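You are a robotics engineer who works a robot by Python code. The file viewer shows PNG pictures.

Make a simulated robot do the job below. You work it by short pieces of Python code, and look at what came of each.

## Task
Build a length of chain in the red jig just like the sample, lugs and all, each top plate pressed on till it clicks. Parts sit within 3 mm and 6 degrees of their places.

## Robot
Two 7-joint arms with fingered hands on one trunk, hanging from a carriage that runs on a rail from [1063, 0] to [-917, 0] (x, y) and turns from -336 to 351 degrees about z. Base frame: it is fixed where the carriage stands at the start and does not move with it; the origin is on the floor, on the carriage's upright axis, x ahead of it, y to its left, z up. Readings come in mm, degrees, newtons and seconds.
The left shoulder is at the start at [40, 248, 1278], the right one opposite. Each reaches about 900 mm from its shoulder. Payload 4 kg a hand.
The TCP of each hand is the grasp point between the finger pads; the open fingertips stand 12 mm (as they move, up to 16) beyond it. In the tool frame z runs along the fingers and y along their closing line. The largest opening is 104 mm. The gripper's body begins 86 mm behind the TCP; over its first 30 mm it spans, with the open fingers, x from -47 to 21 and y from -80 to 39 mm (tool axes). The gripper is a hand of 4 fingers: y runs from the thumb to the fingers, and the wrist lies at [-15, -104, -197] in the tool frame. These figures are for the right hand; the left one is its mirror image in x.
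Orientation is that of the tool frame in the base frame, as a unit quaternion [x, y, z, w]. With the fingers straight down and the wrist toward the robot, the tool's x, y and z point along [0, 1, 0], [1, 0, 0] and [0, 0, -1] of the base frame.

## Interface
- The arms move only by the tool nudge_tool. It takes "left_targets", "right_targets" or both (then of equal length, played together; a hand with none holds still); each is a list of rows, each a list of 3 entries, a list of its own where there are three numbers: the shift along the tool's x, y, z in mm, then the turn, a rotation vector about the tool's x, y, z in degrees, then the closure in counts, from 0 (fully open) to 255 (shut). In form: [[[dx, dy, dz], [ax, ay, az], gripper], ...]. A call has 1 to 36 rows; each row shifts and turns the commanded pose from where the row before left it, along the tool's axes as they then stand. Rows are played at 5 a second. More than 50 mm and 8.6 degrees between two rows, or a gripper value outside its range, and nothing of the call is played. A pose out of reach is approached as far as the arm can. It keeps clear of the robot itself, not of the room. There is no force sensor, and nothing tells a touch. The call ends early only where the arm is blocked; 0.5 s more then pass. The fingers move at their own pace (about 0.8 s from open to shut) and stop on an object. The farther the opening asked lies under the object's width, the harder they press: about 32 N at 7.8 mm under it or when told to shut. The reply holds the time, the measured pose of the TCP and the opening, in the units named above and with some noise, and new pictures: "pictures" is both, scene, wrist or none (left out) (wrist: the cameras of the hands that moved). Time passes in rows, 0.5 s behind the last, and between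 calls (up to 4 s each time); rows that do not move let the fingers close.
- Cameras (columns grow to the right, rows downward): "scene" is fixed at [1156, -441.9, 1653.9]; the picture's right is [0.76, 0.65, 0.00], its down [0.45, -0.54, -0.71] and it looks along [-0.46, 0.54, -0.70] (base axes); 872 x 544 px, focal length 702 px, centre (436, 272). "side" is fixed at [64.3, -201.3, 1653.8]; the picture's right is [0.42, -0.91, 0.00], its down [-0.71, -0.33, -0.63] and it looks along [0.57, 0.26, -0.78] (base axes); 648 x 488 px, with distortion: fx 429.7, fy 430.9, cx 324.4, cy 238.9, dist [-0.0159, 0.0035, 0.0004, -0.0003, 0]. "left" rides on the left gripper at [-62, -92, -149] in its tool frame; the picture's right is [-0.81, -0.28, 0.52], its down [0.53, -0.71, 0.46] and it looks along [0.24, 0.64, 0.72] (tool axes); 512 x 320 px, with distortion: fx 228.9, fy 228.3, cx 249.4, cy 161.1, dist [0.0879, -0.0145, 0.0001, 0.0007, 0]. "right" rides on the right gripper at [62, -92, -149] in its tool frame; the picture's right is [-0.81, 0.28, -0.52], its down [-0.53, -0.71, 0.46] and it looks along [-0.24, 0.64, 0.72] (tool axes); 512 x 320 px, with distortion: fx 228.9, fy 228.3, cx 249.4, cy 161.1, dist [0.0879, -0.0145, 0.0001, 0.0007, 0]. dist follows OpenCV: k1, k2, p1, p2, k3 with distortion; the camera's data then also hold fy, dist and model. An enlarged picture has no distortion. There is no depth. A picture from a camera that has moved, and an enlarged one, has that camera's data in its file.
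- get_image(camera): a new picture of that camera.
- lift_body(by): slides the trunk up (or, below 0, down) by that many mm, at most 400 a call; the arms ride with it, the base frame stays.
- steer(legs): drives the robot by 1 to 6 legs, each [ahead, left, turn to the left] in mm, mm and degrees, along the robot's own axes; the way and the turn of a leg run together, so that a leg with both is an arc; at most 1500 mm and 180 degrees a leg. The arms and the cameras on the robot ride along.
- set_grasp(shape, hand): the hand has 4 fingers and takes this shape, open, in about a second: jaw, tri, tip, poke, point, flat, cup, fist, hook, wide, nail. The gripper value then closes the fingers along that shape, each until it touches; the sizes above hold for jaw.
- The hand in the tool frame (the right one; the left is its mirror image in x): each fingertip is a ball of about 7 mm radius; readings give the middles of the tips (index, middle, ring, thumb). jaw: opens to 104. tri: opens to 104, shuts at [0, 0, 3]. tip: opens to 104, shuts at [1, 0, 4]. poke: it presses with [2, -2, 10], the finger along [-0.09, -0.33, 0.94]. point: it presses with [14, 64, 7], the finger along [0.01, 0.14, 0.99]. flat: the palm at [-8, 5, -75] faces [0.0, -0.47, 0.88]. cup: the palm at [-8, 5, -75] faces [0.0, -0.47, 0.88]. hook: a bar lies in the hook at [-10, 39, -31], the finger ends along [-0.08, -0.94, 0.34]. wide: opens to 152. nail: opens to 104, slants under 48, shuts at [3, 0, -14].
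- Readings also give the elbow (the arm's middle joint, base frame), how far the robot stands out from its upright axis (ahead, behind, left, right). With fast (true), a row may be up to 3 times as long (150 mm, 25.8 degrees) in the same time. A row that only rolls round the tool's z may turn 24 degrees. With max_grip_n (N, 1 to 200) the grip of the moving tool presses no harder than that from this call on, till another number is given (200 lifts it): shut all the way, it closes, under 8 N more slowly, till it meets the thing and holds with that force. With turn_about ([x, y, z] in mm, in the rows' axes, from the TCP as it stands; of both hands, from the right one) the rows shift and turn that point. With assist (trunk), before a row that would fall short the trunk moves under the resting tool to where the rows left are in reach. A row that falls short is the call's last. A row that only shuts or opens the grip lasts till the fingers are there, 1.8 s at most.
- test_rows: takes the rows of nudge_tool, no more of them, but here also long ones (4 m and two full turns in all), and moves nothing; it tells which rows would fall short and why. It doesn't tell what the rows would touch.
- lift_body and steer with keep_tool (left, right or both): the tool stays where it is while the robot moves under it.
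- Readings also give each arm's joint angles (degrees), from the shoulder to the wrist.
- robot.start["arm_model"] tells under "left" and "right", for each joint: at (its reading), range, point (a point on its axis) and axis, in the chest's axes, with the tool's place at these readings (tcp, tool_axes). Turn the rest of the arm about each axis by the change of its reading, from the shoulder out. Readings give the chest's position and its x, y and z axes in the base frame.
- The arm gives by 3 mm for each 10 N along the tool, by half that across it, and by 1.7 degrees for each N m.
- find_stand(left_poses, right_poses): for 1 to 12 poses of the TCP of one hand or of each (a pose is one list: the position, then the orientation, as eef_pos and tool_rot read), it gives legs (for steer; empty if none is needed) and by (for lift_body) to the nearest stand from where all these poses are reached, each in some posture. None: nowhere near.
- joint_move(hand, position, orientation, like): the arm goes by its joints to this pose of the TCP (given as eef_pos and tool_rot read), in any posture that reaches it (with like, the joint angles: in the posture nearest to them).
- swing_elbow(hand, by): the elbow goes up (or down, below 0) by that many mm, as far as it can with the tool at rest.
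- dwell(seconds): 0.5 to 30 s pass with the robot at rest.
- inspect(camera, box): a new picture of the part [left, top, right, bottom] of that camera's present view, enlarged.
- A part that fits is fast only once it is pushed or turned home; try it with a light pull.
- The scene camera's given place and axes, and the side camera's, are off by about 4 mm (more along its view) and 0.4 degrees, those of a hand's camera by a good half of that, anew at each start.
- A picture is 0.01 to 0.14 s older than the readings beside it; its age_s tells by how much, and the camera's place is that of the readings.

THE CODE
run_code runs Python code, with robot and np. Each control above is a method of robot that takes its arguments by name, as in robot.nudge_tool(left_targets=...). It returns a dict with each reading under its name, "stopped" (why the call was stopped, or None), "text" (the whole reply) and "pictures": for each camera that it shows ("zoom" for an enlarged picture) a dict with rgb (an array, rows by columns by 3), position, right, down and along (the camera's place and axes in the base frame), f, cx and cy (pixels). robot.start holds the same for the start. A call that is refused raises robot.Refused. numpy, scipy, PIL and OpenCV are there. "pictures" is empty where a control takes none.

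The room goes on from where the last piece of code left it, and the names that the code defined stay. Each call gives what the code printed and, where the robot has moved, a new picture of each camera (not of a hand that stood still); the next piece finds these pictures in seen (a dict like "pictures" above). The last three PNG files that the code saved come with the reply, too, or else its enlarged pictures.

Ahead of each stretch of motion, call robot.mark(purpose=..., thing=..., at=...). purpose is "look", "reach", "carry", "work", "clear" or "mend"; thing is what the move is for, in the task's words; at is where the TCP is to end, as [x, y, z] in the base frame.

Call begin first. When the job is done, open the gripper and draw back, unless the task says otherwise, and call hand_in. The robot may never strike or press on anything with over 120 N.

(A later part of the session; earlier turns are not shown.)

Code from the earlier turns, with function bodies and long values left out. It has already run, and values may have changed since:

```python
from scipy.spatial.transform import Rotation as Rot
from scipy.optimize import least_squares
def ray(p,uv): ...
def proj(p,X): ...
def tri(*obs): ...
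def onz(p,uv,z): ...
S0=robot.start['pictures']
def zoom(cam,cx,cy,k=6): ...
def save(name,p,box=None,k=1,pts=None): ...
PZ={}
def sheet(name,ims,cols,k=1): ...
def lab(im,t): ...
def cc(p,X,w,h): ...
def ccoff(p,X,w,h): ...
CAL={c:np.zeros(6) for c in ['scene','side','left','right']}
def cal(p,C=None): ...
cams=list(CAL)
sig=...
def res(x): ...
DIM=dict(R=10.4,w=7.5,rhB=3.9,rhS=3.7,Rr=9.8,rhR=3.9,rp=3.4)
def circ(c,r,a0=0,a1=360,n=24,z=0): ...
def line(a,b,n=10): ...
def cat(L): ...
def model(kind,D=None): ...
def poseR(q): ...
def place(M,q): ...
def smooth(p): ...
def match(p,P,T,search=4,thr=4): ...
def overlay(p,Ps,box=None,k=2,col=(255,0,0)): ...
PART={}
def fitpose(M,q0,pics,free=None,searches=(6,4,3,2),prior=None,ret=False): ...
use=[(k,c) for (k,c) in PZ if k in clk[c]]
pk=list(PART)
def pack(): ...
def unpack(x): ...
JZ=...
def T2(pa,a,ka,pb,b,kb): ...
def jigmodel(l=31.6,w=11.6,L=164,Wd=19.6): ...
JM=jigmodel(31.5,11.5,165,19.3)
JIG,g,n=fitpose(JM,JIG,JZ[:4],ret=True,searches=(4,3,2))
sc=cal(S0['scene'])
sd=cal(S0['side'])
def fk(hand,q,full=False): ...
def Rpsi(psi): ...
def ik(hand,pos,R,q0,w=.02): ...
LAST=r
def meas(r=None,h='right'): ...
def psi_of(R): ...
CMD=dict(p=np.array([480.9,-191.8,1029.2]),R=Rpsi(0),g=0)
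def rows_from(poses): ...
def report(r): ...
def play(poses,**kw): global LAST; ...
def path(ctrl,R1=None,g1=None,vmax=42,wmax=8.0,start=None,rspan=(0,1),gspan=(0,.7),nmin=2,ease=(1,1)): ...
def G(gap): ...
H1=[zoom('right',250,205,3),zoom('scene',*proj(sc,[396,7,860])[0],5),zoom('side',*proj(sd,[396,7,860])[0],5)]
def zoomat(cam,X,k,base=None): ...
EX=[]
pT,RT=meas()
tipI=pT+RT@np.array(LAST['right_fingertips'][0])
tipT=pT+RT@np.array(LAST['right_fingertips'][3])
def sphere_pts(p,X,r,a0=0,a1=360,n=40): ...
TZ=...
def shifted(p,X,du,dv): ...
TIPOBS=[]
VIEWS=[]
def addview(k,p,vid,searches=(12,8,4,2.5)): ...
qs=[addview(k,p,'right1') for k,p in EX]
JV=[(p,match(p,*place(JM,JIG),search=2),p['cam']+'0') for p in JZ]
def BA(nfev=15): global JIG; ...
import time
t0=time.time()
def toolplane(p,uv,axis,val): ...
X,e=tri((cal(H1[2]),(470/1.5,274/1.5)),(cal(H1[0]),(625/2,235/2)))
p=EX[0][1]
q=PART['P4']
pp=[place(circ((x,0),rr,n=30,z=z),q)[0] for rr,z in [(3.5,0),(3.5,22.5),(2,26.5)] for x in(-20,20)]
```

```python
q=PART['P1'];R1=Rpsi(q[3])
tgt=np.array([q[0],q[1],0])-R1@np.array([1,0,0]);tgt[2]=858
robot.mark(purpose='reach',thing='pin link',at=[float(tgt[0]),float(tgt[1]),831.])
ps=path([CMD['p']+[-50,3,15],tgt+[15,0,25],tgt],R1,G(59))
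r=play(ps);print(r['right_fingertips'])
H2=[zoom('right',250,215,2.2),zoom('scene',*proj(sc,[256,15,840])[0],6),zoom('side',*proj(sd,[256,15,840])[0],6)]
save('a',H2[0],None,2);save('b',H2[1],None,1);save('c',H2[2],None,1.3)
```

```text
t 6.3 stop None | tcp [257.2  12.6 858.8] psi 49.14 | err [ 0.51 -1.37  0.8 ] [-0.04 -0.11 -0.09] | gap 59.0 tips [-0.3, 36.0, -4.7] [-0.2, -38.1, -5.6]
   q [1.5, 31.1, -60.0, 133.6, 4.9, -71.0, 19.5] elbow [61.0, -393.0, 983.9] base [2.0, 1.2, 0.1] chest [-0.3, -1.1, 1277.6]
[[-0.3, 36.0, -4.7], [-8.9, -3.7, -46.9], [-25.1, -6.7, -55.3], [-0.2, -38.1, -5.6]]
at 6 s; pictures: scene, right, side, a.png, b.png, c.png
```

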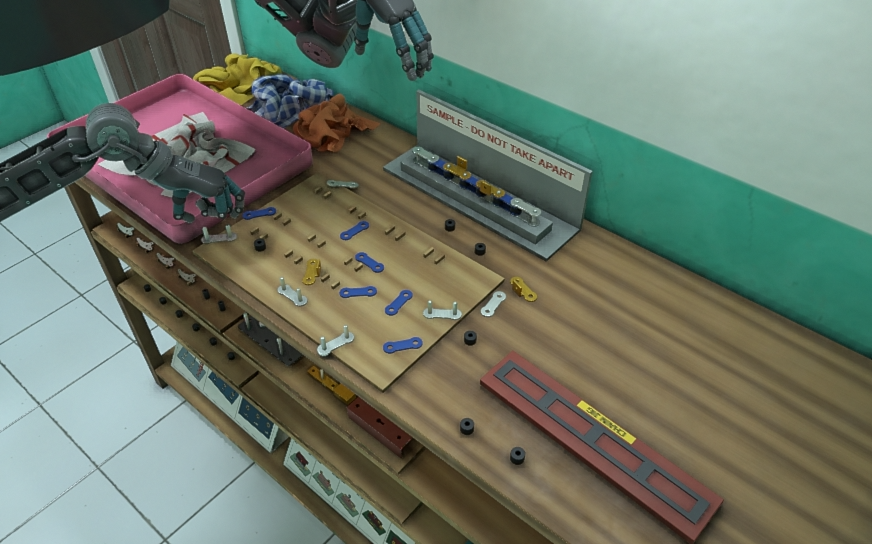

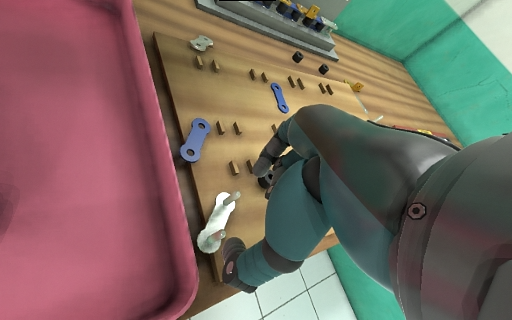

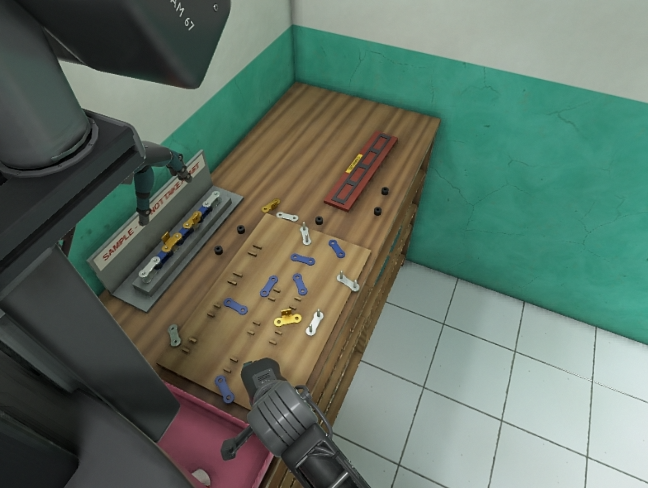

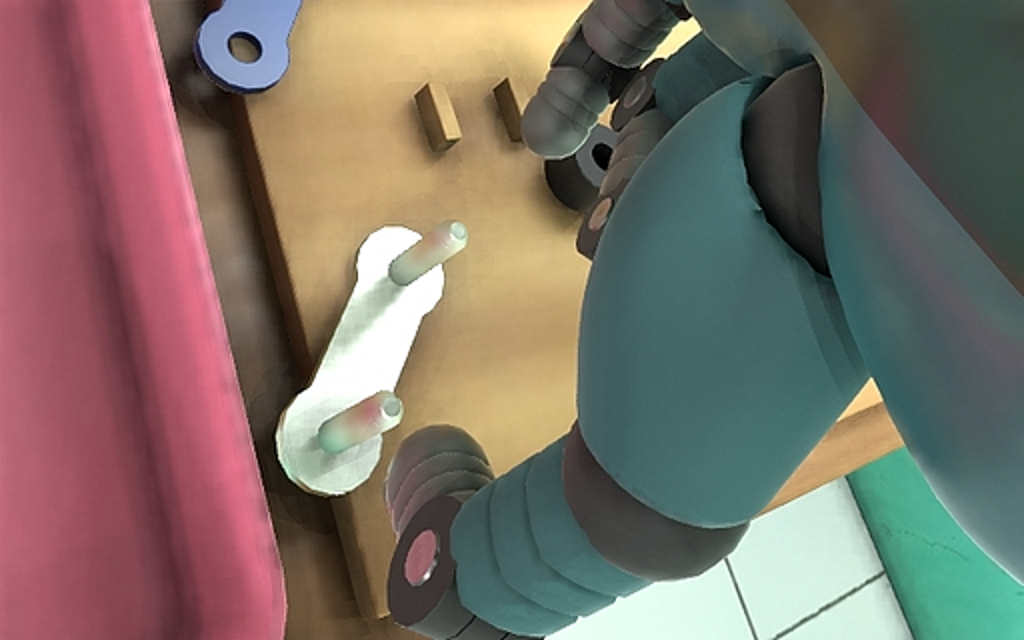

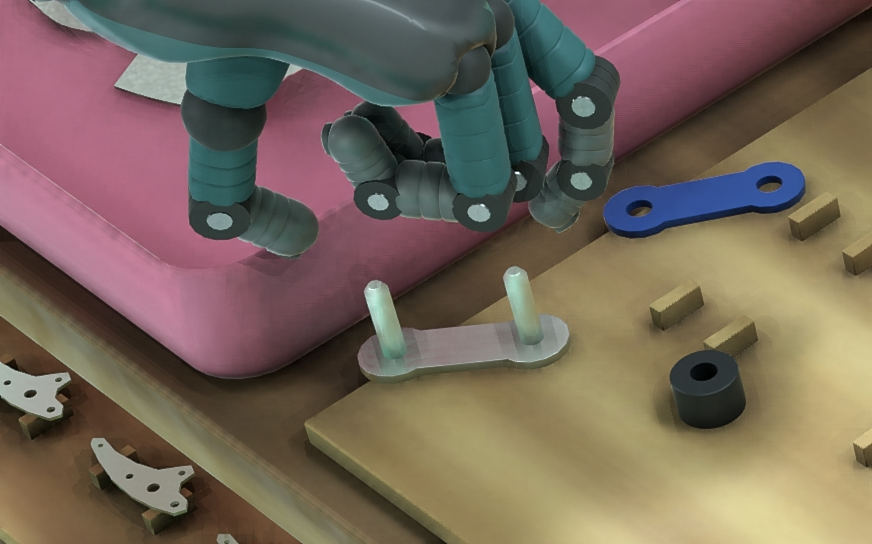

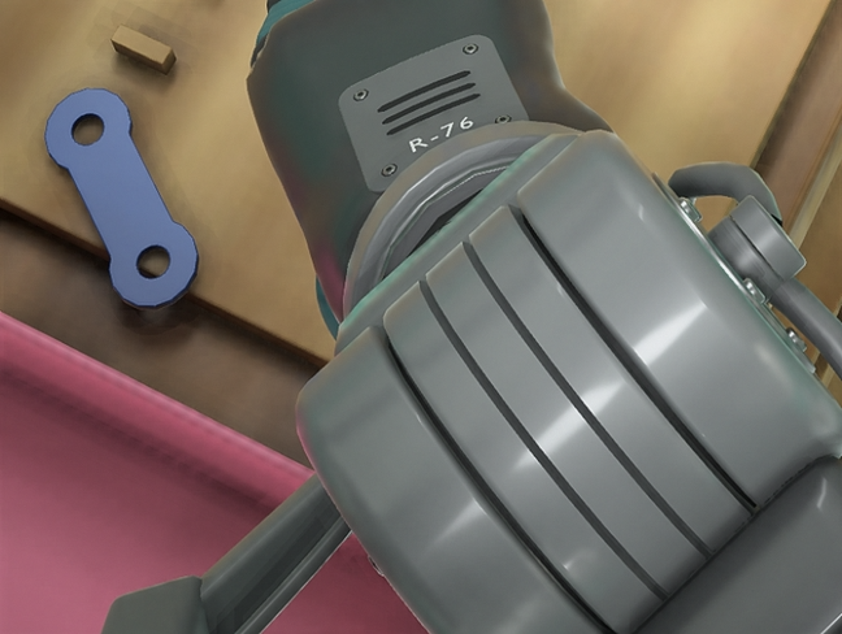

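```python
for c in seen: seen[c]['cam']=c
pT,RT=meas()
EX=[(k,zoomat('right',PART[k][:3],z)) for k,z in [('P1',4),('B1',5),('S1',6),('B2',6),('R2',6),('R3',6)]]
qs=[addview(k,p,'right2') for k,p in EX]
sheet('a',[overlay(p,[place(model(k[0]),q)[0]],k=1.3) for (k,p),q in zip(EX,qs)],3)
TR=[zoom('right',150,270,2.5),H2[1]]
for z in (835,840,845,850):
    print(z,'hand',[onz(cal(H2[0]),(u/2,v/2),z)[:2] for u,v in [(143,0),(250,400),(283,560),(282,630)]],'scene',[onz(cal(H2[1]),uv,z)[:2] for uv in [(860,12),(700,107),(330,235),(230,272),(170,262)]])
print('thumb IP',toolplane(H2[1],(218,220),0,-7),toolplane(H2[0],(422/2,556/2),0,6))
save('b',TR[0],None,2)
```

```text
P1 [ 1.12  1.25 -1.75  0.14] 0.961038961038961 77
B1 [ 1.33  1.71 -2.28  0.15] 0.6774193548387096 124
S1 [ 0.83  1.34 -1.7  -0.01  0.    0.  ] 0.9274193548387096 124
B2 [ 1.94  2.25 -2.25  0.11] 0.9919354838709677 124
R2 [-4.   -2.43  0.96  0.  ] 0.84375 64
R3 [ 5.22  4.5  -2.96  0.  ] 0.796875 64
835 hand [array([216.41,  87.75]), array([218.89,   8.25]), array([218.13, -17.81]), array([215.39, -27.53])] scene [array([248.75, 180.52]), array([247.58, 116.86]), array([210.99,   6.21]), array([202.43, -23.09]), array([185.09, -31.92])]
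840 hand [array([214.5 ,  84.78]), array([216.91,   7.55]), array([216.16, -17.76]), array([213.51, -27.2 ])] scene [array([254.29, 176.69]), array([253.13, 113.42]), array([216.77,   3.44]), array([208.26, -25.67]), array([191.02, -34.45])]
845 hand [array([212.59,  81.81]), array([214.92,   6.86]), array([214.2 , -17.71]), array([211.62, -26.86])] scene [array([259.84, 172.86]), array([258.68, 109.98]), array([222.55,   0.68]), array([214.09, -28.26]), array([196.96, -36.99])]
850 hand [array([210.67,  78.83]), array([212.94,   6.17]), array([212.24, -17.65]), array([209.74, -26.53])] scene [array([265.39, 169.03]), array([264.24, 106.53]), array([228.33,  -2.08]), array([219.92, -30.84]), array([202.89, -39.52])]
thumb IP [ -7.   -53.66 -16.15] [  6.   -51.86 -20.94]
at 6 s; pictures: a.png, b.png
```

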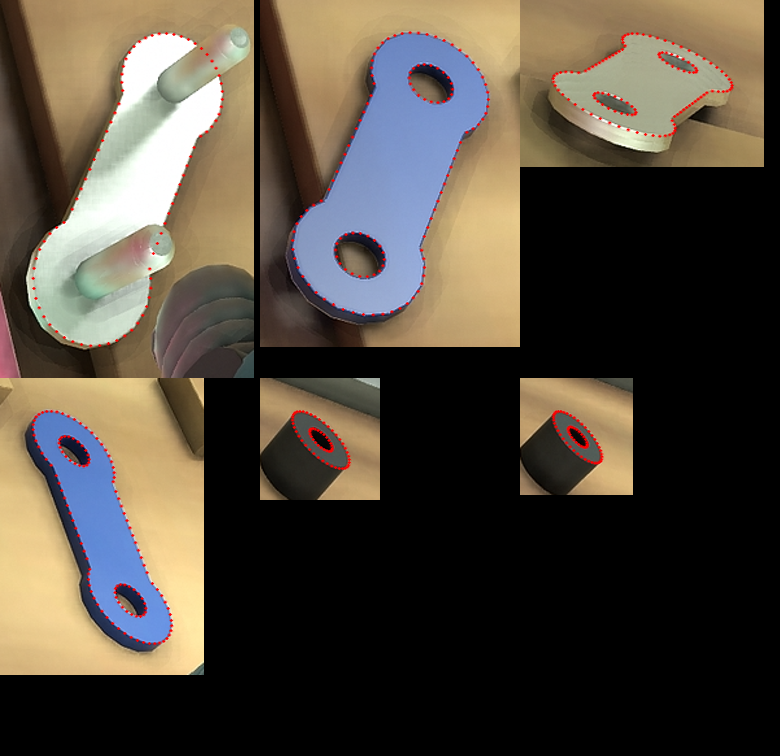

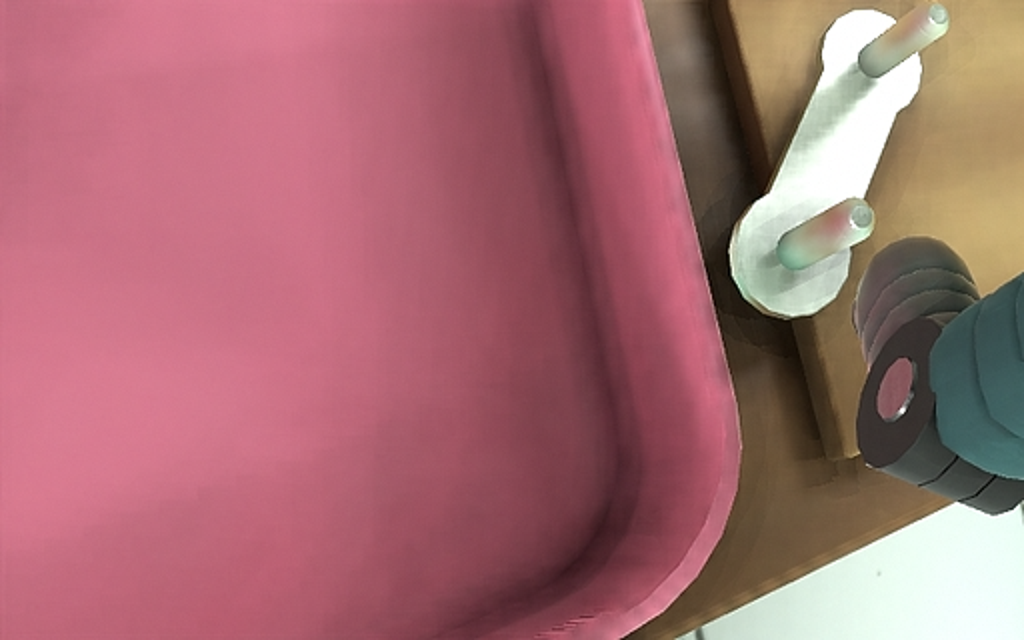

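```python
BA()
for k in ['P1','P2','B1','S1','R2']: print(k,PART[k])
print(fitpose(model('P'),PART['P1'],[EX[0][1]],free=[0,1,3],searches=(4,2.5)))
rim=np.array([onz(cal(TR[0]),(u/2,v/2),840) for u,v in [(690,250),(715,330),(735,400),(742,440),(740,480),(730,520),(700,575),(660,615)]]);print(rim)
rim=np.vstack([np.linspace(rim[i],rim[i+1],8) for i in range(len(rim)-1)])
def Rl(psi,lean=0,tx=0): return Rpsi(psi)@Rot.from_euler('yx',[lean,tx],degrees=True).as_matrix()
q=PART['P1']
for lean in (0,8,15):
  for sh in (0,2):
    R=Rl(q[3],lean);c=np.array([q[0],q[1],q[2]+19.5])+R[:,1]*sh;p=c-R@np.array([.5,-.6,-9.3])
    a=np.linspace(0,2*np.pi,24);cyl=np.array([[x,-51+6.8*np.cos(t),-19.3+6.8*np.sin(t)] for x in(-7,0,7.5) for t in a])@R.T+p
    ax=np.linspace([0,-35.5,-7.3],[0,-47,-16],10)@R.T+p
    print(lean,sh,'top of hand toward',R@[0,0,-1],np.min(np.linalg.norm(cyl[:,None]-rim[None],axis=2)).round(1),(np.min(np.linalg.norm(ax[:,None]-rim[None],axis=2))-7.7).round(1))
```

```text
CAL {'scene': array([-4.62,  3.13,  1.49, -0.22, -0.  , -0.02]), 'side': array([-2.08,  1.36, -0.68,  0.21,  0.07, -0.01]), 'left': array([ 1.37, -2.57,  0.21,  0.08,  0.01,  0.08]), 'right': array([ 0.74, -0.44, -3.3 ,  0.07,  0.1 , -0.23])}
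{'R': 10.84, 'w': 8.49, 'rhB': 4.02, 'rhS': 3.75, 'Rr': 9.85, 'rhR': 3.9, 'rp': 3.4}
JIG [978.96  95.04 815.63  -3.8 ]
left0 [ 0.02 -0.02  0.    0.01  0.    0.01]
right0 [ 0.27  0.11  0.15 -0.01  0.11 -0.05]
right1 [-0.02 -0.16  0.01  0.03  0.   -0.02]
right2 [ 0.21  0.03 -1.67 -0.01  0.    0.05]
tip right [-0.19  0.28]
tip right [-0.16 -0.47]
tip scene [-0.72 -0.58]
tip side [ 0.57 -0.04]
tip side [0.13 0.01]
P1 [256.16  14.99 810.77  49.16]
P2 [396.13   4.95 810.77   0.03]
B1 [257.18 106.01 810.86  57.24]
S1 [310.76 268.92 809.77  50.38 -10.7   13.67]
R2 [545.9  311.35 812.75  -0.  ]
[256.32  15.39 810.77  49.14]
[[214.24   2.09 840.  ]
 [215.13  -9.26 840.  ]
 [215.62 -18.75 840.  ]
 [215.3  -23.83 840.  ]
 [213.8  -28.36 840.  ]
 [211.31 -32.37 840.  ]
 [206.03 -36.87 840.  ]
 [200.26 -39.09 840.  ]]
0 0 top of hand toward [0. 0. 1.] 1.9 3.4
0 2 top of hand toward [0. 0. 1.] 0.9 4.6
8 0 top of hand toward [ 0.11 -0.09  0.99] 0.6 4.1
8 2 top of hand toward [ 0.11 -0.09  0.99] 0.5 5.3
15 0 top of hand toward [ 0.2  -0.17  0.97] 1.0 4.8
15 2 top of hand toward [ 0.2  -0.17  0.97] 1.6 6.0
at 6 s; pictures: none, as the robot has not moved
```

```python
tipI=pT+RT@np.array(LAST['right_fingertips'][0]);tipT=pT+RT@np.array(LAST['right_fingertips'][3])
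hz=zoomat('right',(tipI+tipT)/2,3)
sheet('a',[overlay(p,[sphere_pts(p,tipI,6.8)[0],sphere_pts(p,tipT,7.7)[0]],k=k) for p,k in [(H2[1],2.5),(hz,2.5)]],2)
rim2=np.vstack([rim,rim+[-3,1,0],rim+[-6,2,0]])
def sdcyl(P,c):
    d=P-c;a=np.abs(d[:,0])-7.3;b=np.hypot(d[:,1],d[:,2])-6.8
    return np.min(np.minimum(np.maximum(a,b),0)+np.hypot(np.maximum(a,0),np.maximum(b,0)))
for lean,tx in ((0,0),(15,0),(25,0),(0,6),(0,-6),(15,6),(15,-6)):
  for sh in (0,2):
    R=Rl(q[3],lean,tx);c=np.array([q[0],q[1],q[2]+19.5])+R[:,1]*sh;p=c-R@np.array([.5,-.6,-9.3])
    print(lean,tx,sh,round(sdcyl((rim2-p)@R,np.array([0,-51,-19.3])),1), 'thumb/index z',(p+R@[0,-32,-9.3])[2]-q[2],(p+R@[0,30,-9.3])[2]-q[2])
print(hz['f'],hz['cx'],hz['cy'],hz['position'],pT+RT@[62,-92,-149],seen['right']['position'], hz['along'],seen['right']['along'])
```

```text
0 0 0 -1.1 thumb/index z 19.5 19.5
0 0 2 -0.3 thumb/index z 19.5 19.5
15 0 0 0.7 thumb/index z 19.370590477448673 19.370590477448673
15 0 2 1.6 thumb/index z 19.370590477448673 19.370590477448673
25 0 0 2.1 thumb/index z 19.288690869129596 19.288690869129596
25 0 2 2.9 thumb/index z 19.288690869129596 19.288690869129596
0 6 0 0.6 thumb/index z 22.782193746604207 16.301429024009735
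0 6 2 1.6 thumb/index z 22.573136820069067 16.09237209747448
0 -6 0 -0.4 thumb/index z 16.21780625339568 22.69857097599015
0 -6 2 0.3 thumb/index z 16.426863179930933 22.907627902525405
15 6 0 2.5 thumb/index z 22.653493142957927 16.172728420363455
15 6 2 3.4 thumb/index z 22.444436216422673 15.963671493828201
15 -6 0 2.0 thumb/index z 16.0891056497494 22.56987037234387
15 -6 2 2.6 thumb/index z 16.298162576284653 22.778927298879125
693.0 255.8 24.4 [ 151.3  -15.1 1006.3] [ 149.84  -16.32 1007.62] [ 151.3  -15.1 1006.3] [ 0.61  0.33 -0.72] [ 0.61  0.33 -0.72]
at 6 s; pictures: a.png
```

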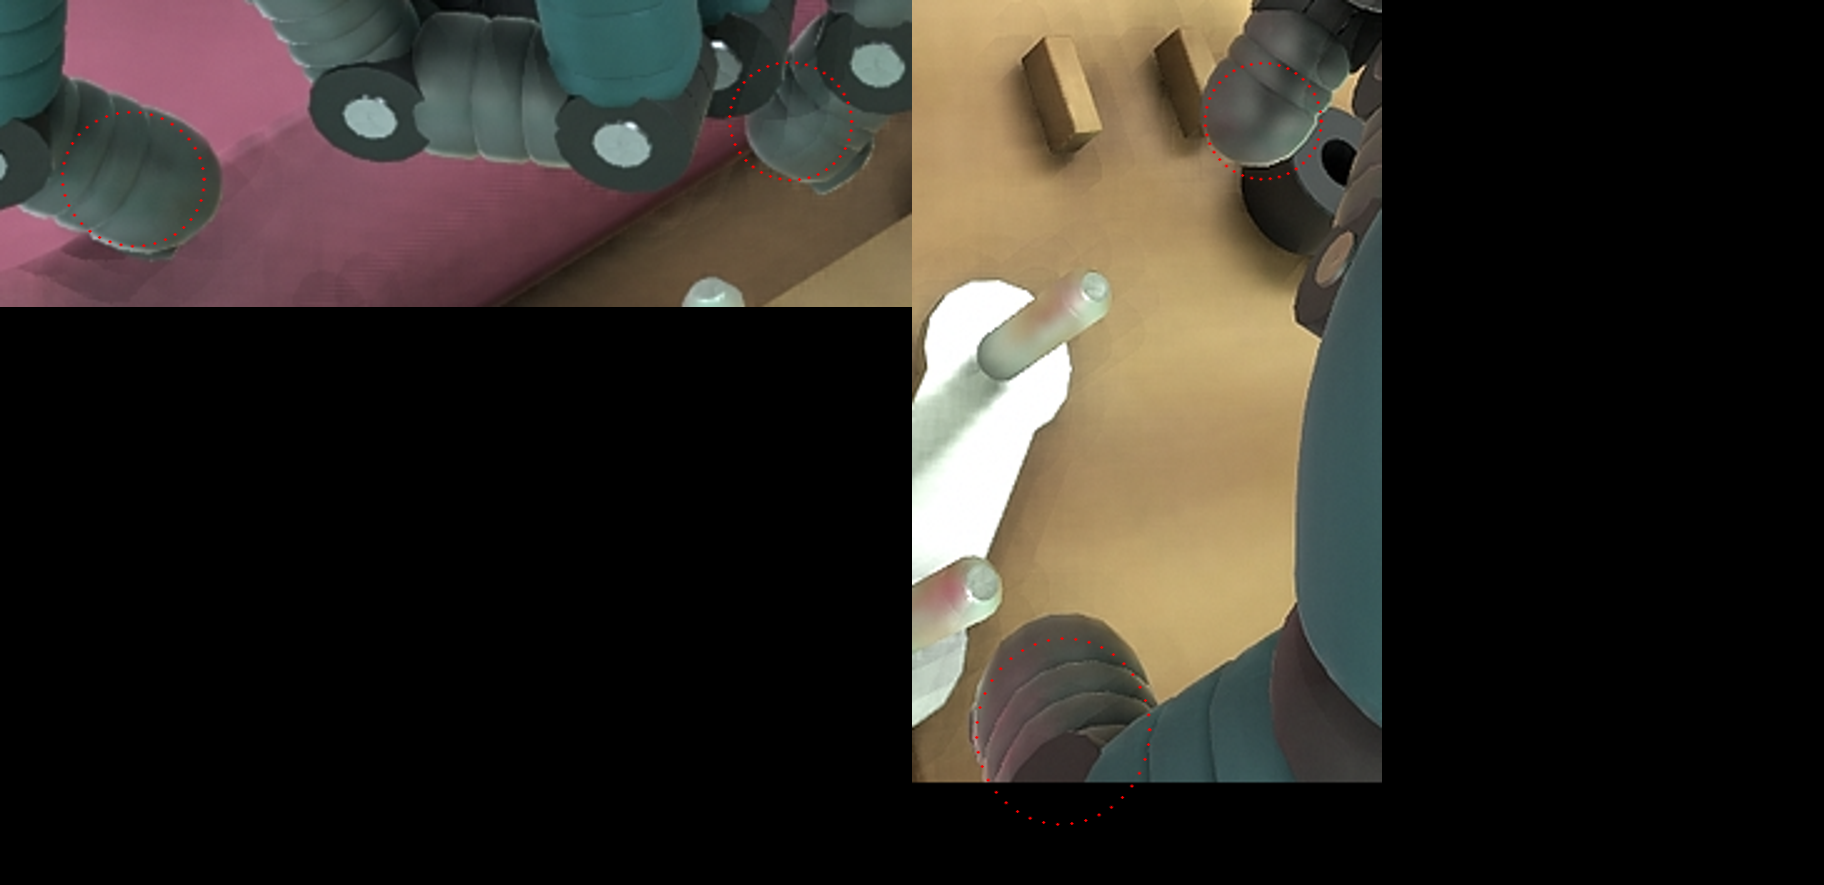

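```python
RD={'right0':(np.array([480.9,-191.8,1029.2]),Rot.from_quat([0.707,0.707,0.001,0]).as_matrix()),
'right1':(np.array([400.2,6.8,865.8]),Rot.from_rotvec(np.radians([.23,0,.1])).as_matrix()@Rpsi(90.13)),'right2':(pT,RT)}
for vid,(p_,R_) in RD.items():
    p=[v[1] for v in VIEWS if v[3]==vid][0]
    Rc=np.stack([p['right'],p['down'],p['along']],1)
    print(vid,R_.T@(p['position']-p_));print(np.round(R_.T@Rc,4).T.tolist())
for i in range(3):
    r=robot.get_image(camera='right');print(r['pictures']['right']['position'],r['pictures']['right']['along'].tolist(),{k:v for k,v in r.items() if k not in('pictures',)} if i==0 else '')
print(LAST['text'])
for vid,qq in [('0',[24.2,36.8,-26.7,130.0,25.3,-98.6,41.9]),('1',[30.4,28.5,-55.4,105.9,62.2,-68.1,-36.0]),('2',LAST['right_joint angles'])]:
    p_,R_=fk('right',qq);print(p_+[0,0,1277.6],p_+[0,0,1277.6]+R_@[62,-92,-149],[v[1] for v in VIEWS if v[3]=='right'+vid][0]['position'])
```

```text
right0 [  62.81  -91.19 -149.94]
[[-0.8104, 0.2755, -0.5171], [-0.5325, -0.7143, 0.454], [-0.2443, 0.6433, 0.7256]]
right1 [  60.77  -92.56 -149.57]
[[-0.8104, 0.2748, -0.5173], [-0.5324, -0.7139, 0.4549], [-0.2442, 0.6441, 0.7248]]
right2 [  61.7   -90.12 -147.68]
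[[-0.8098, 0.2759, -0.5177], [-0.5339, -0.7124, 0.4555], [-0.2432, 0.6452, 0.7243]]
[ 151.3  -15.1 1006.3] [0.6074, 0.3284, -0.7234] {'stopped': None, 'text': 'taken', 'taken': ''}
[ 151.3  -15.1 1006.3] [0.6074, 0.3284, -0.7234] 
[ 151.3  -15.1 1006.3] [0.6074, 0.3284, -0.7234] 
t: 6.3
left_eef_pos: [433.6, 281.7, 1107.1]
left_tool_rot: [0.707, 0.707, 0.0, 0.0]
left_finger_gap: 103.4
left_shape: jaw
left_fingertips: [[-6.4, 58.5, 3.1], [10.5, 58.9, 3.6], [28.2, 60.8, 0.3], [0.4, -59.1, 1.7]]
left_joint angles: [17.7, 28.9, 2.6, 139.2, 31.3, -115.0, 22.0]
left_elbow: [153.9, 406.7, 1015.4]
right_eef_pos: [257.2, 12.6, 858.8]
right_tool_rot: [0.349, 0.937, 0.0, 0.001]
right_finger_gap: 59.0
right_shape: nail
right_fingertips: [[-0.3, 36.0, -4.7], [-8.9, -3.7, -46.9], [-25.1, -6.7, -55.3], [-0.2, -38.1, -5.6]]
right_joint angles: [1.5, 31.1, -60.0, 133.6, 4.9, -71.0, 19.5]
right_elbow: [61.0, -393.0, 983.9]
right joints allow a turn about the tool's z of: [90.0, -250.0]
trunk travel left (down, up): [-400.0, 363.0]
robot x, y, heading: [2.0, 1.2, 0.1]
stands out: [510.0, 94.0, 480.0, 469.0]
chest position: [-0.3, -1.1, 1277.6]
chest axes: [[1.0, 0.0, 0.0], [0.0, 1.0, -0.0002], [0.0, 0.0002, 1.0]]
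[ 480.33 -191.4  1029.82] [ 388.36 -129.39 1178.83] [ 389.5 -129.2 1179.1]
[399.21   6.71 866.01] [ 337.43  -86.22 1014.52] [ 339.8  -86.6 1015. ]
[256.23  13.77 858.  ] [ 149.11  -15.16 1006.98] [ 151.3  -15.1 1006.3]
at 6 s; pictures: none, as the robot has not moved
```

```python
MOUNT={'right':np.array([62,-92,-149.]),'left':np.array([-62,-92,-149.])}
RD['left0']=(np.array([433.5,281.8,1107.2]),Rpsi(0))
def fixpic(p,rd):
    if 'pos0' not in p: p['pos0']=np.array(p['position'])
    p['position']=rd[0]+rd[1]@MOUNT[p['cam']];return p
for k,p,m,vid in VIEWS:
    if vid in RD: fixpic(p,RD[vid])
for p,m,vid in JV:
    if vid in RD: fixpic(p,RD[vid])
fixpic(TZ[0],RD['right1']);fixpic(hz,RD['right2']);fixpic(TR[0],RD['right2'])
BA(25)
for k in ['P1','P2','B1','S1','R2']: print(k,PART[k])
sheet('a',[overlay(p,[sphere_pts(p,tipI,6.8)[0],sphere_pts(p,tipT,7.7)[0]],k=k) for p,k in [(H2[1],2.5),(hz,2.5)]],2)
```

```text
CAL {'scene': array([-4.76,  2.35,  1.07, -0.23, -0.02, -0.05]), 'side': array([-1.62,  1.45, -1.45,  0.22,  0.05, -0.03]), 'left': array([-0.73, -1.27, -2.14,  0.06, -0.02,  0.07]), 'right': array([ 1.64, -0.19, -3.88,  0.09,  0.11, -0.24])}
{'R': 10.84, 'w': 8.49, 'rhB': 4.01, 'rhS': 3.75, 'Rr': 9.85, 'rhR': 3.9, 'rp': 3.4}
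JIG [978.48  94.95 816.49  -3.76]
left0 [-0.01 -0.02 -0.01  0.   -0.    0.  ]
right0 [ 0.15 -0.94  0.12  0.04  0.04 -0.01]
right1 [ 0.03  0.1  -0.77  0.03  0.01 -0.05]
right2 [-0.2  -0.59  0.1  -0.01 -0.04  0.04]
tip right [-0.01  0.87]
tip right [0.02 0.09]
tip scene [ 0.   -0.05]
tip side [ 0.43 -0.16]
tip side [-0.07 -0.11]
P1 [255.81  14.46 811.6   49.2 ]
P2 [395.76   4.52 811.59   0.06]
B1 [256.78 105.47 811.67  57.29]
S1 [310.25 268.41 810.58  50.41 -10.7   13.66]
R2 [545.33 310.97 813.57  -0.  ]
at 6 s; pictures: a.png
```

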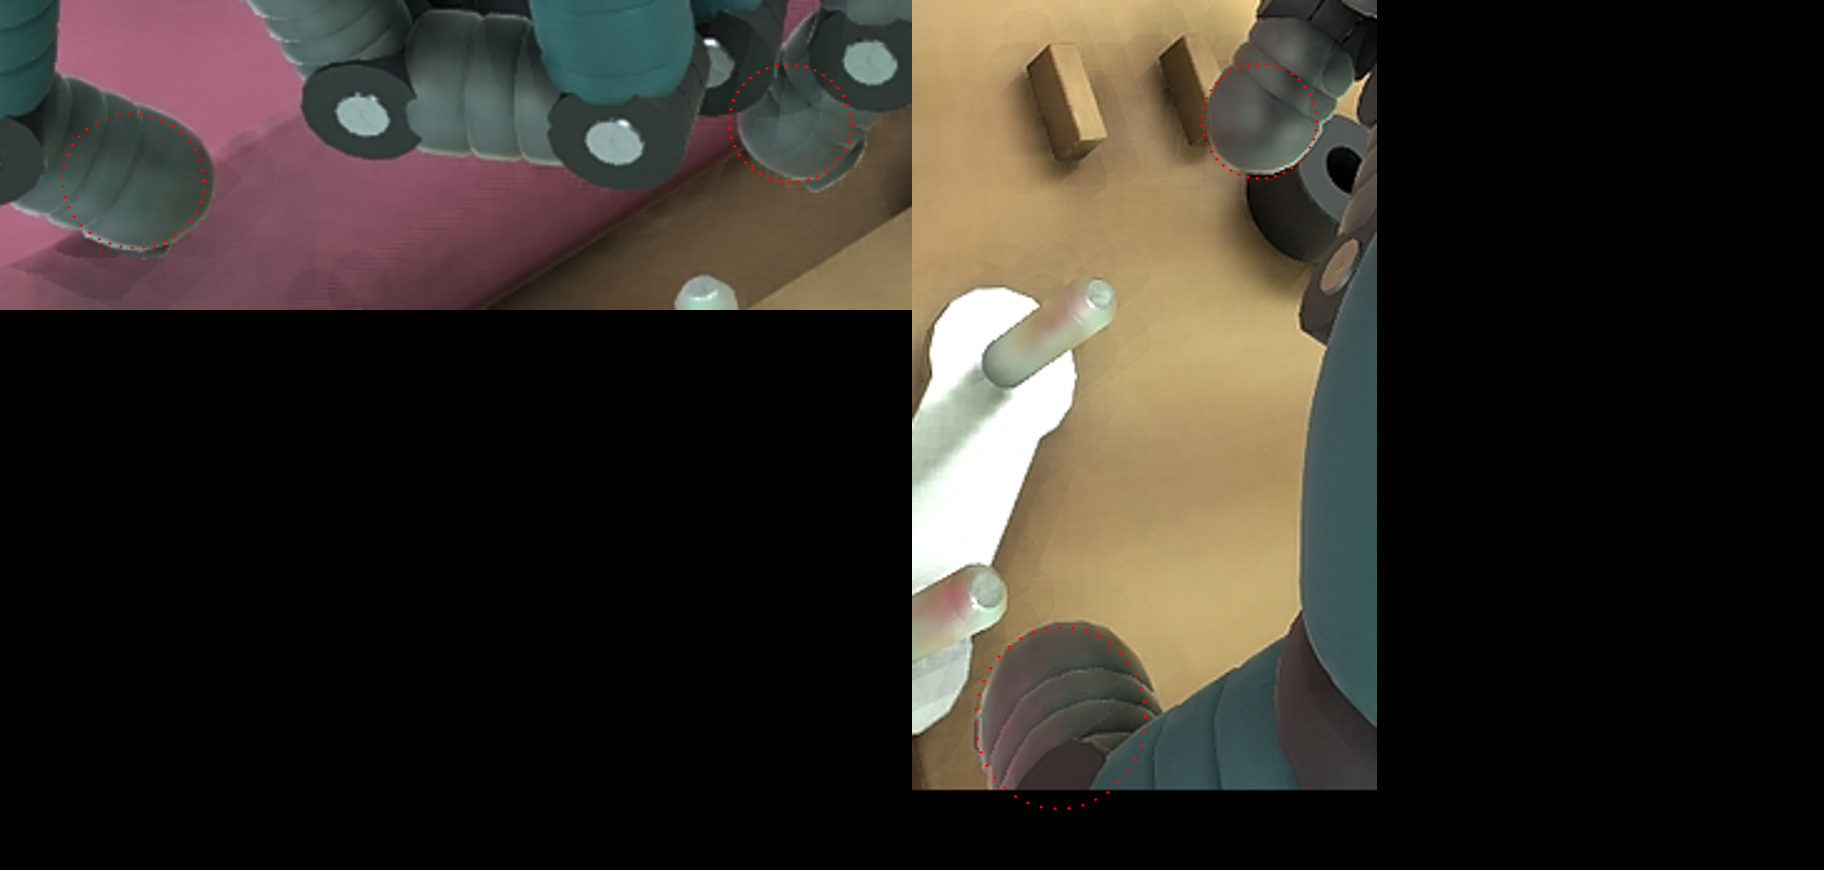

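```python
MAX={'right':np.array([[-0.8102,0.2754,-0.5174],[-0.5329,-0.7135,0.4548],[-0.2439,0.6442,0.7249]]).T}
def setpose(p,pose=None):
    P,R=pose or (CMD['p'],CMD['R'])
    p['position']=P+R@MOUNT['right'];p['right'],p['down'],p['along']=(R@MAX['right']).T;return p
RB=dict(S0['right'])
def hz(X,k=4):
    b=setpose(dict(RB));u,v=proj(cal(b),X)[0]
    return setpose(zoom('right',u,v,k))
p=hz(PART['P1'][:3],4)
q,g,n=fitpose(model('P'),PART['P1'],[p],searches=(12,8,4,2.5,2),ret=True);print(q,g,n)
q2=fitpose(model('P'),PART['P1'],[p],free=[0,1,3],searches=(12,8,4,2.5,2));print(q2)
```

```text
[253.38  14.21 813.56  48.37] 0.6329113924050633 79
[254.84  14.7  811.6   49.27]
at 6 s; pictures: 115_zoom.png
```

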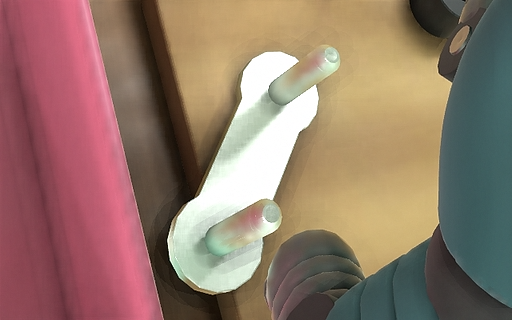

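```python
TH=3.0;PH=0.
def outline(kind):
    P=[];T=[]
    for s in(1,-1):
        for i in range(16):
            a0=np.radians(PH+22.5*i);a1=a0+np.radians(22.5)
            A=np.array([20*s+11*np.cos(a0),11*np.sin(a0),0]);B=np.array([20*s+11*np.cos(a1),11*np.sin(a1),0])
            for t in(.2,.5,.8):
                X=A+(B-A)*t
                if abs(X[0])<20 and abs(X[1])<9.2: continue
                P.append(X);T.append((B-A)/np.linalg.norm(B-A))
    for x in np.linspace(-11.5,11.5,14):
        P.append([x,-8.5,0]);T.append([1,0,0])
        if kind!='Y': P.append([x,8.5,0]);T.append([-1,0,0])
    return np.array(P,float),np.array(T,float)
def cylsil(c,r,z0,z1,cl,n=10):
    d=cl[:2]-np.array(c);D=np.linalg.norm(d);a=np.arctan2(d[1],d[0]);b=np.arccos(min(1,r/D))
    return cat([line((c[0]+r*np.cos(a+s*b),c[1]+r*np.sin(a+s*b),z0),(c[0]+r*np.cos(a+s*b),c[1]+r*np.sin(a+s*b),z1),n) for s in(1,-1)])
def segdist(C,P,a,b):
    # distance between the sight lines C->P and the segment a-b
    s=np.linspace(0,1,9)[:,None];Q=np.array(a)+(np.array(b)-np.array(a))*s
    d=P-C;L=np.linalg.norm(d,axis=1);d=d/L[:,None]
    t=np.clip(d@(Q-C).T,0,L[:,None])
    return np.min(np.linalg.norm(C+d[:,None,:]*t[...,None]-Q[None],axis=2),1)
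def vmodel(kind,cl):
    if kind=='J': return JM
    if kind=='R':
        P,T=circ((0,0),9.85,n=48);vis=((cl-P)*P).sum(1)>0;P[vis,2]=-14
        return cat([(P,T),circ((0,0),3.9,n=24),cylsil((0,0),9.9,-12.5,-1.5,cl,6)])
    if kind=='pin':
        return cat([cylsil((0,0),3.47,2,21,cl,12)])
    P,T=outline(kind);N=np.stack([T[:,1],-T[:,0],0*T[:,0]],1);vis=((cl-P)*N).sum(1)>0
    P[vis,2]=-TH;L=[(P,T)]
    if kind=='P':
        keep=np.ones(len(P),bool)
        for x in(-20,20): keep&=segdist(cl,P,(x,0,0),(x,0,24))>4.5
        L=[(P[keep],T[keep])]+[cylsil((x,0),3.47,3,21,cl,10) for x in(-20,20)]
    else:
        r=4.02 if kind=='B' else 3.75
        for x in(-20,20):
            P,T=circ((x,0),r,n=24);vis=((cl-P)*(P-[x,0,0])).sum(1)<0
            k=~vis if kind!='B' else np.ones(len(P),bool)
            L.append((P[k],T[k]))
    P,T=cat(L)
    if kind=='Y':
        keep=np.ones(len(P),bool)
        for z in(0,5,10,15,19): keep&=segdist(cl,P,(-11,15,z),(11,15,z))>3.5
        keep&=~((P[:,1]>7)&(abs(P[:,0])<14));P,T=P[keep],T[keep]
    return P,T
def handocc(pose=None,r=None):
    P,R=pose or (CMD['p'],CMD['R']);r=r or LAST
    I=np.array(r['right_fingertips'][0]);Tt=np.array(r['right_fingertips'][3])
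    ip=np.array([0,Tt[1]-19,min(-18.5,Tt[2]-4)]);dip=np.array([1,I[1]+16,I[2]-8])
    caps=[(I,dip,8.5),(dip,dip+[2,10,-25],9),(Tt,ip,9.5),(ip,[0,-45,-55],11),([0,-45,-55],[-3,-38,-85],19),([-11,5,-26],[-9,-4,-47],8.5),([-11,5,-26],[-11,33,-27],8.5),([-27,0,-37],[-27,28,-33],8.5),([-27,0,-37],[-25,-7,-55],8.5),([-10,-20,-100],[-10,30,-80],26),([-15,-104,-197],[-10,-30,-110],40)]
    return [(P+R@np.array(a,float),P+R@np.array(b,float),rr) for a,b,rr in caps]
def vplace(kind,q,p,occ=()):
    C=cal(p)['position'];R=poseR(q);M=vmodel(kind,R.T@(C-np.array(q[:3])))
    P,T=place(M,q);keep=np.ones(len(P),bool)
    for a,b,rr in occ: keep&=segdist(C,P,a,b)>rr
    return M[0][keep],M[1][keep]
def vfit(kind,q0,pics,free=None,searches=(10,6,3,2),occ=(),prior=None,verbose=True,name=''):
    q=np.array(q0,float);free=list(range(len(q))) if free is None else list(free)
    for s in searches:
        Ms=[vplace(kind,q,p,occ) for p in pics]
        ms=[match(p,*place(M,q),search=s) for p,M in zip(pics,Ms)];cs=[cal(p) for p in pics]
        def f(x):
            qq=q.copy();qq[free]=x
            r=[((proj(c,place(M,qq)[0])-m[0])*m[1]).sum(1)[m[2]] for c,m,M in zip(cs,ms,Ms)]
            if prior is not None: r.append((x-np.array(q0)[free])/np.array(prior))
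            return np.concatenate(r)
        so=least_squares(f,q[free],loss='cauchy',f_scale=max(.5,s/4));q[free]=so.x
    if verbose:
        try: sd_=np.sqrt(np.diag(np.linalg.inv(so.jac.T@so.jac)))*.6
        except Exception: sd_=None
        print(name or kind,q,'good %.2f of %d, med %.2f'%(np.mean(np.abs(so.fun)<.8),len(so.fun),np.median(abs(so.fun))),'sd',sd_)
    return q
def vov(kind,q,p,occ=(),k=2): return overlay(p,[place(vplace(kind,q,p,occ),q)[0]],k=k)
pb=hz(PART['B1'][:3],5)
for PH in(0,11.25):
    vfit('B',PART['B1'],[pb]);vfit('P',PART['P1'],[p])
PH=0
for TH in (2.5,2.8,3,3.2): vfit('B',PART['B1'],[pb])
TH=3
q=vfit('P',PART['P1'],[p]);qb=vfit('B',PART['B1'],[pb])
sheet('a',[vov('P',q,p,k=3),vov('B',qb,pb,k=3)],2)
```

```text
B [256.31 106.01 810.57  57.19] good 0.76 of 136, med 0.35 sd [0.12 0.15 0.22 0.08]
P [255.43  14.9  810.52  49.26] good 0.96 of 114, med 0.11 sd [0.1  0.03 0.21 0.06]
B [260.62 110.88 803.79  57.64] good 0.64 of 126, med 0.58 sd [0.18 0.22 0.33 0.12]
P [255.41  14.89 810.57  49.28] good 0.88 of 117, med 0.21 sd [0.13 0.04 0.27 0.07]
B [260.08 110.28 804.64  57.64] good 0.71 of 127, med 0.42 sd [0.13 0.15 0.24 0.12]
B [260.47 110.72 804.02  57.63] good 0.67 of 126, med 0.38 sd [0.13 0.15 0.25 0.12]
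B [256.31 106.01 810.57  57.19] good 0.76 of 136, med 0.35 sd [0.12 0.15 0.22 0.08]
B [256.5  106.23 810.26  57.2 ] good 0.76 of 138, med 0.33 sd [0.11 0.13 0.21 0.08]
P [255.43  14.9  810.52  49.26] good 0.96 of 114, med 0.11 sd [0.1  0.03 0.21 0.06]
B [256.31 106.01 810.57  57.19] good 0.76 of 136, med 0.35 sd [0.12 0.15 0.22 0.08]
at 6 s; pictures: a.png
```

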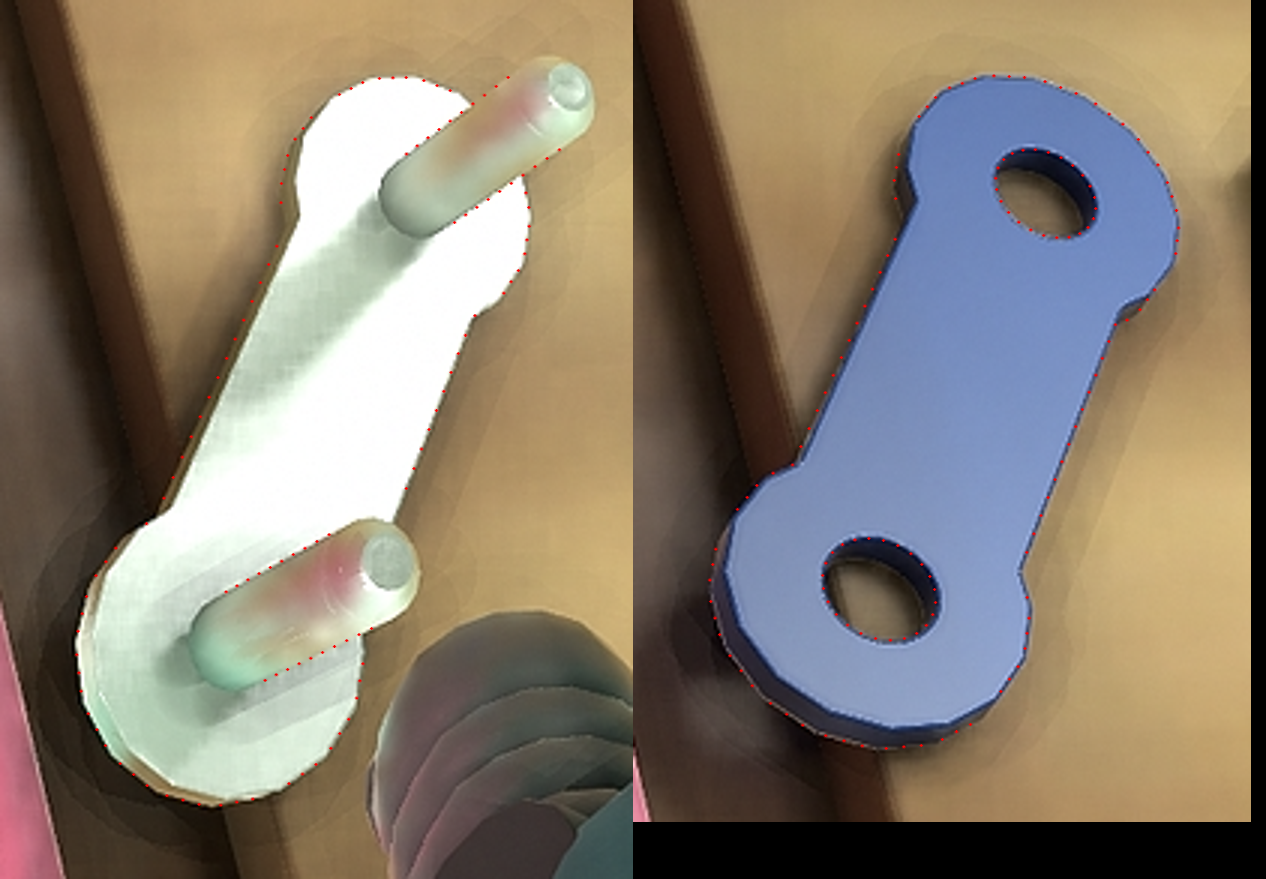

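```python
PIN_TOOL=np.array([0.4,-0.6,-9.3])
R1=Rl(q[3],20);c=np.array([q[0],q[1],q[2]+19.5])
pg=c+R1[:,1]*1.5-R1@PIN_TOOL
robot.mark(purpose='reach',thing='pin link',at=[float(v) for v in pg])
ps=path([pg+[0,0,24],pg+[0,0,18]],R1,G(54.5),vmax=15,ease=(1,0))
ps+=[(pg+[0,0,z],R1,G(54.5)) for z in (11,5,1.5,0)]
r=play(ps)
robot.mark(purpose='reach',thing='pin link',at=[float(v) for v in pg])
r=play([(pg,R1,255)],max_grip_n=10)
p=hz(c-[0,0,12],3.5)
qq=vfit('P',np.r_[q,0,0],[p],occ=handocc(),prior=[3,3,1,3,3,3])
sheet('a',[vov('P',qq,p,handocc(),k=3),zoom('scene',*proj(sc,[256,15,830])[0],6)['rgb']],2)
```

```text
t 8.1 stop None | tcp [255.5  19.7 822.2] psi 49.36 | err [0.83 1.38 1.05] [ 0.04 -0.13  0.1 ] | gap 53.9 tips [0.0, 34.1, -9.3] [-0.2, -34.7, -10.2]
   q [1.5, 35.2, -53.4, 124.5, 32.0, -55.2, 15.3] elbow [66.2, -414.7, 1000.6] base [2.0, 1.2, 0.1] chest [-0.3, -0.9, 1277.6]
t 9.4 stop None | tcp [255.6  19.5 822.5] psi 49.36 | err [0.93 1.18 1.35] [ 0.04 -0.13  0.1 ] | gap 42.1 tips [0.5, 28.2, -14.9] [1.9, -27.8, -15.0]
   q [1.6, 35.2, -53.4, 124.6, 32.0, -55.3, 15.3] elbow [66.2, -414.7, 1000.6] base [2.0, 1.2, 0.1] chest [-0.3, -0.9, 1277.6]
P [257.28  17.84 809.24  49.39  -0.73   1.67] good 0.88 of 78, med 0.15 sd [0.27 0.3  0.81 0.14 0.22 0.66]
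at 9 s; pictures: scene, right, side, a.png
```

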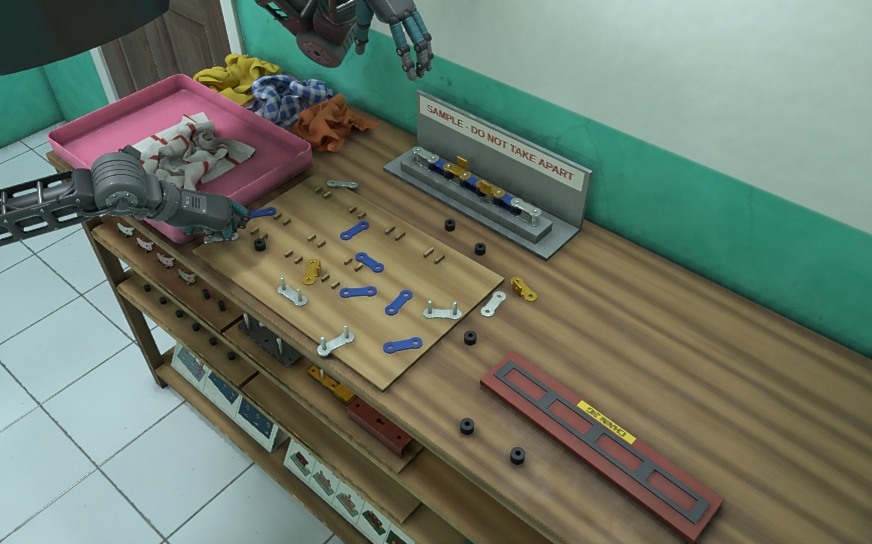

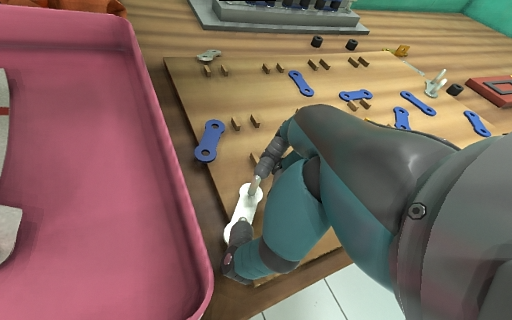

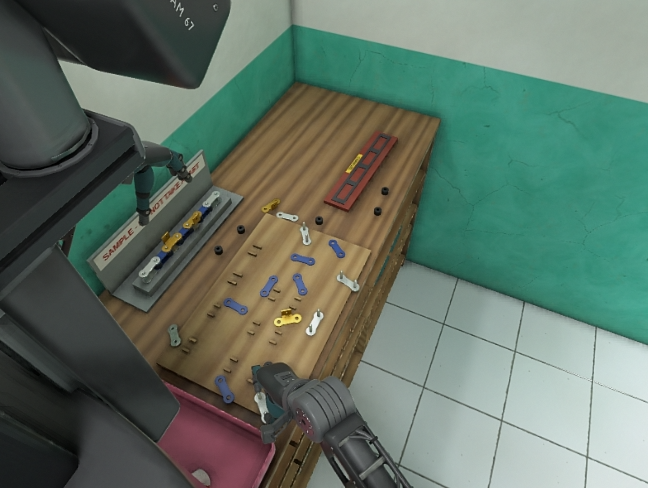

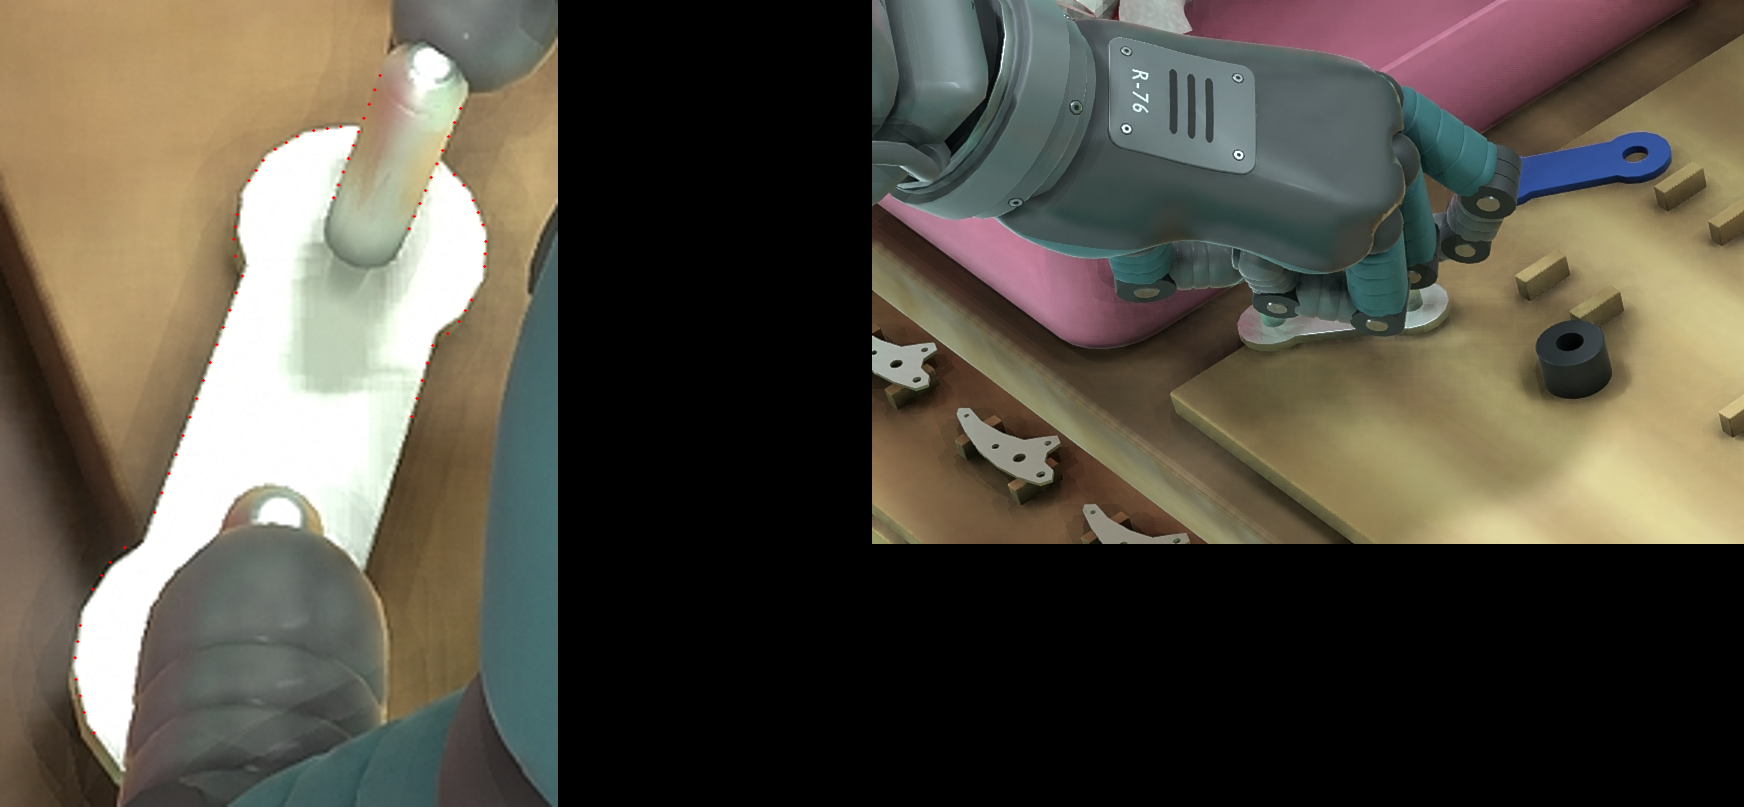

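```python
qq=vfit('P',np.r_[q[:2]+[1,1.2],q[2:]],[p],free=[0,1,3],occ=handocc())
PIN_TOOL=np.array([1.0,0.0,-13.5])
c=np.array([qq[0],qq[1],qq[2]+16.0]);pg2=c-R1@PIN_TOOL;print(pg2-pg)
robot.mark(purpose='mend',thing='pin link',at=[float(v) for v in pg2])
r=play([(pg,R1,G(52)),(pg+(pg2-pg)*.5,R1,G(52)),(pg2,R1,G(52)),(pg2,R1,G(52)),(pg2,R1,255)],max_grip_n=10)
p=hz(c-[0,0,10],3.5)
qq=vfit('P',np.r_[qq,0,0],[p],occ=handocc(),prior=[3,3,.3,3,3,3])
sheet('a',[vov('P',qq,p,handocc(),k=3),zoom('scene',*proj(sc,[256,15,830])[0],6)['rgb']],2)
```

```text
P [256.31  16.8  810.52  49.7 ] good 0.84 of 70, med 0.24 sd [0.06 0.07 0.11]
[-1.15  0.88 -7.65]
t 12.2 stop None | tcp [252.4  19.7 815.9] psi 49.36 | err [-1.12  0.5   2.4 ] [ 0.04 -0.13  0.1 ] | gap 40.9 tips [0.6, 27.9, -14.1] [0.5, -29.8, -14.3]
   q [1.1, 35.0, -53.8, 123.4, 31.6, -54.0, 14.8] elbow [64.1, -413.8, 999.3] base [2.0, 1.2, 0.1] chest [-0.3, -0.9, 1277.6]
P [256.79  16.65 810.57  47.6    0.85   1.38] good 0.93 of 73, med 0.24 sd [0.15 0.18 0.2  0.11 0.23 0.59]
at 12 s; pictures: scene, right, side, a.png
```

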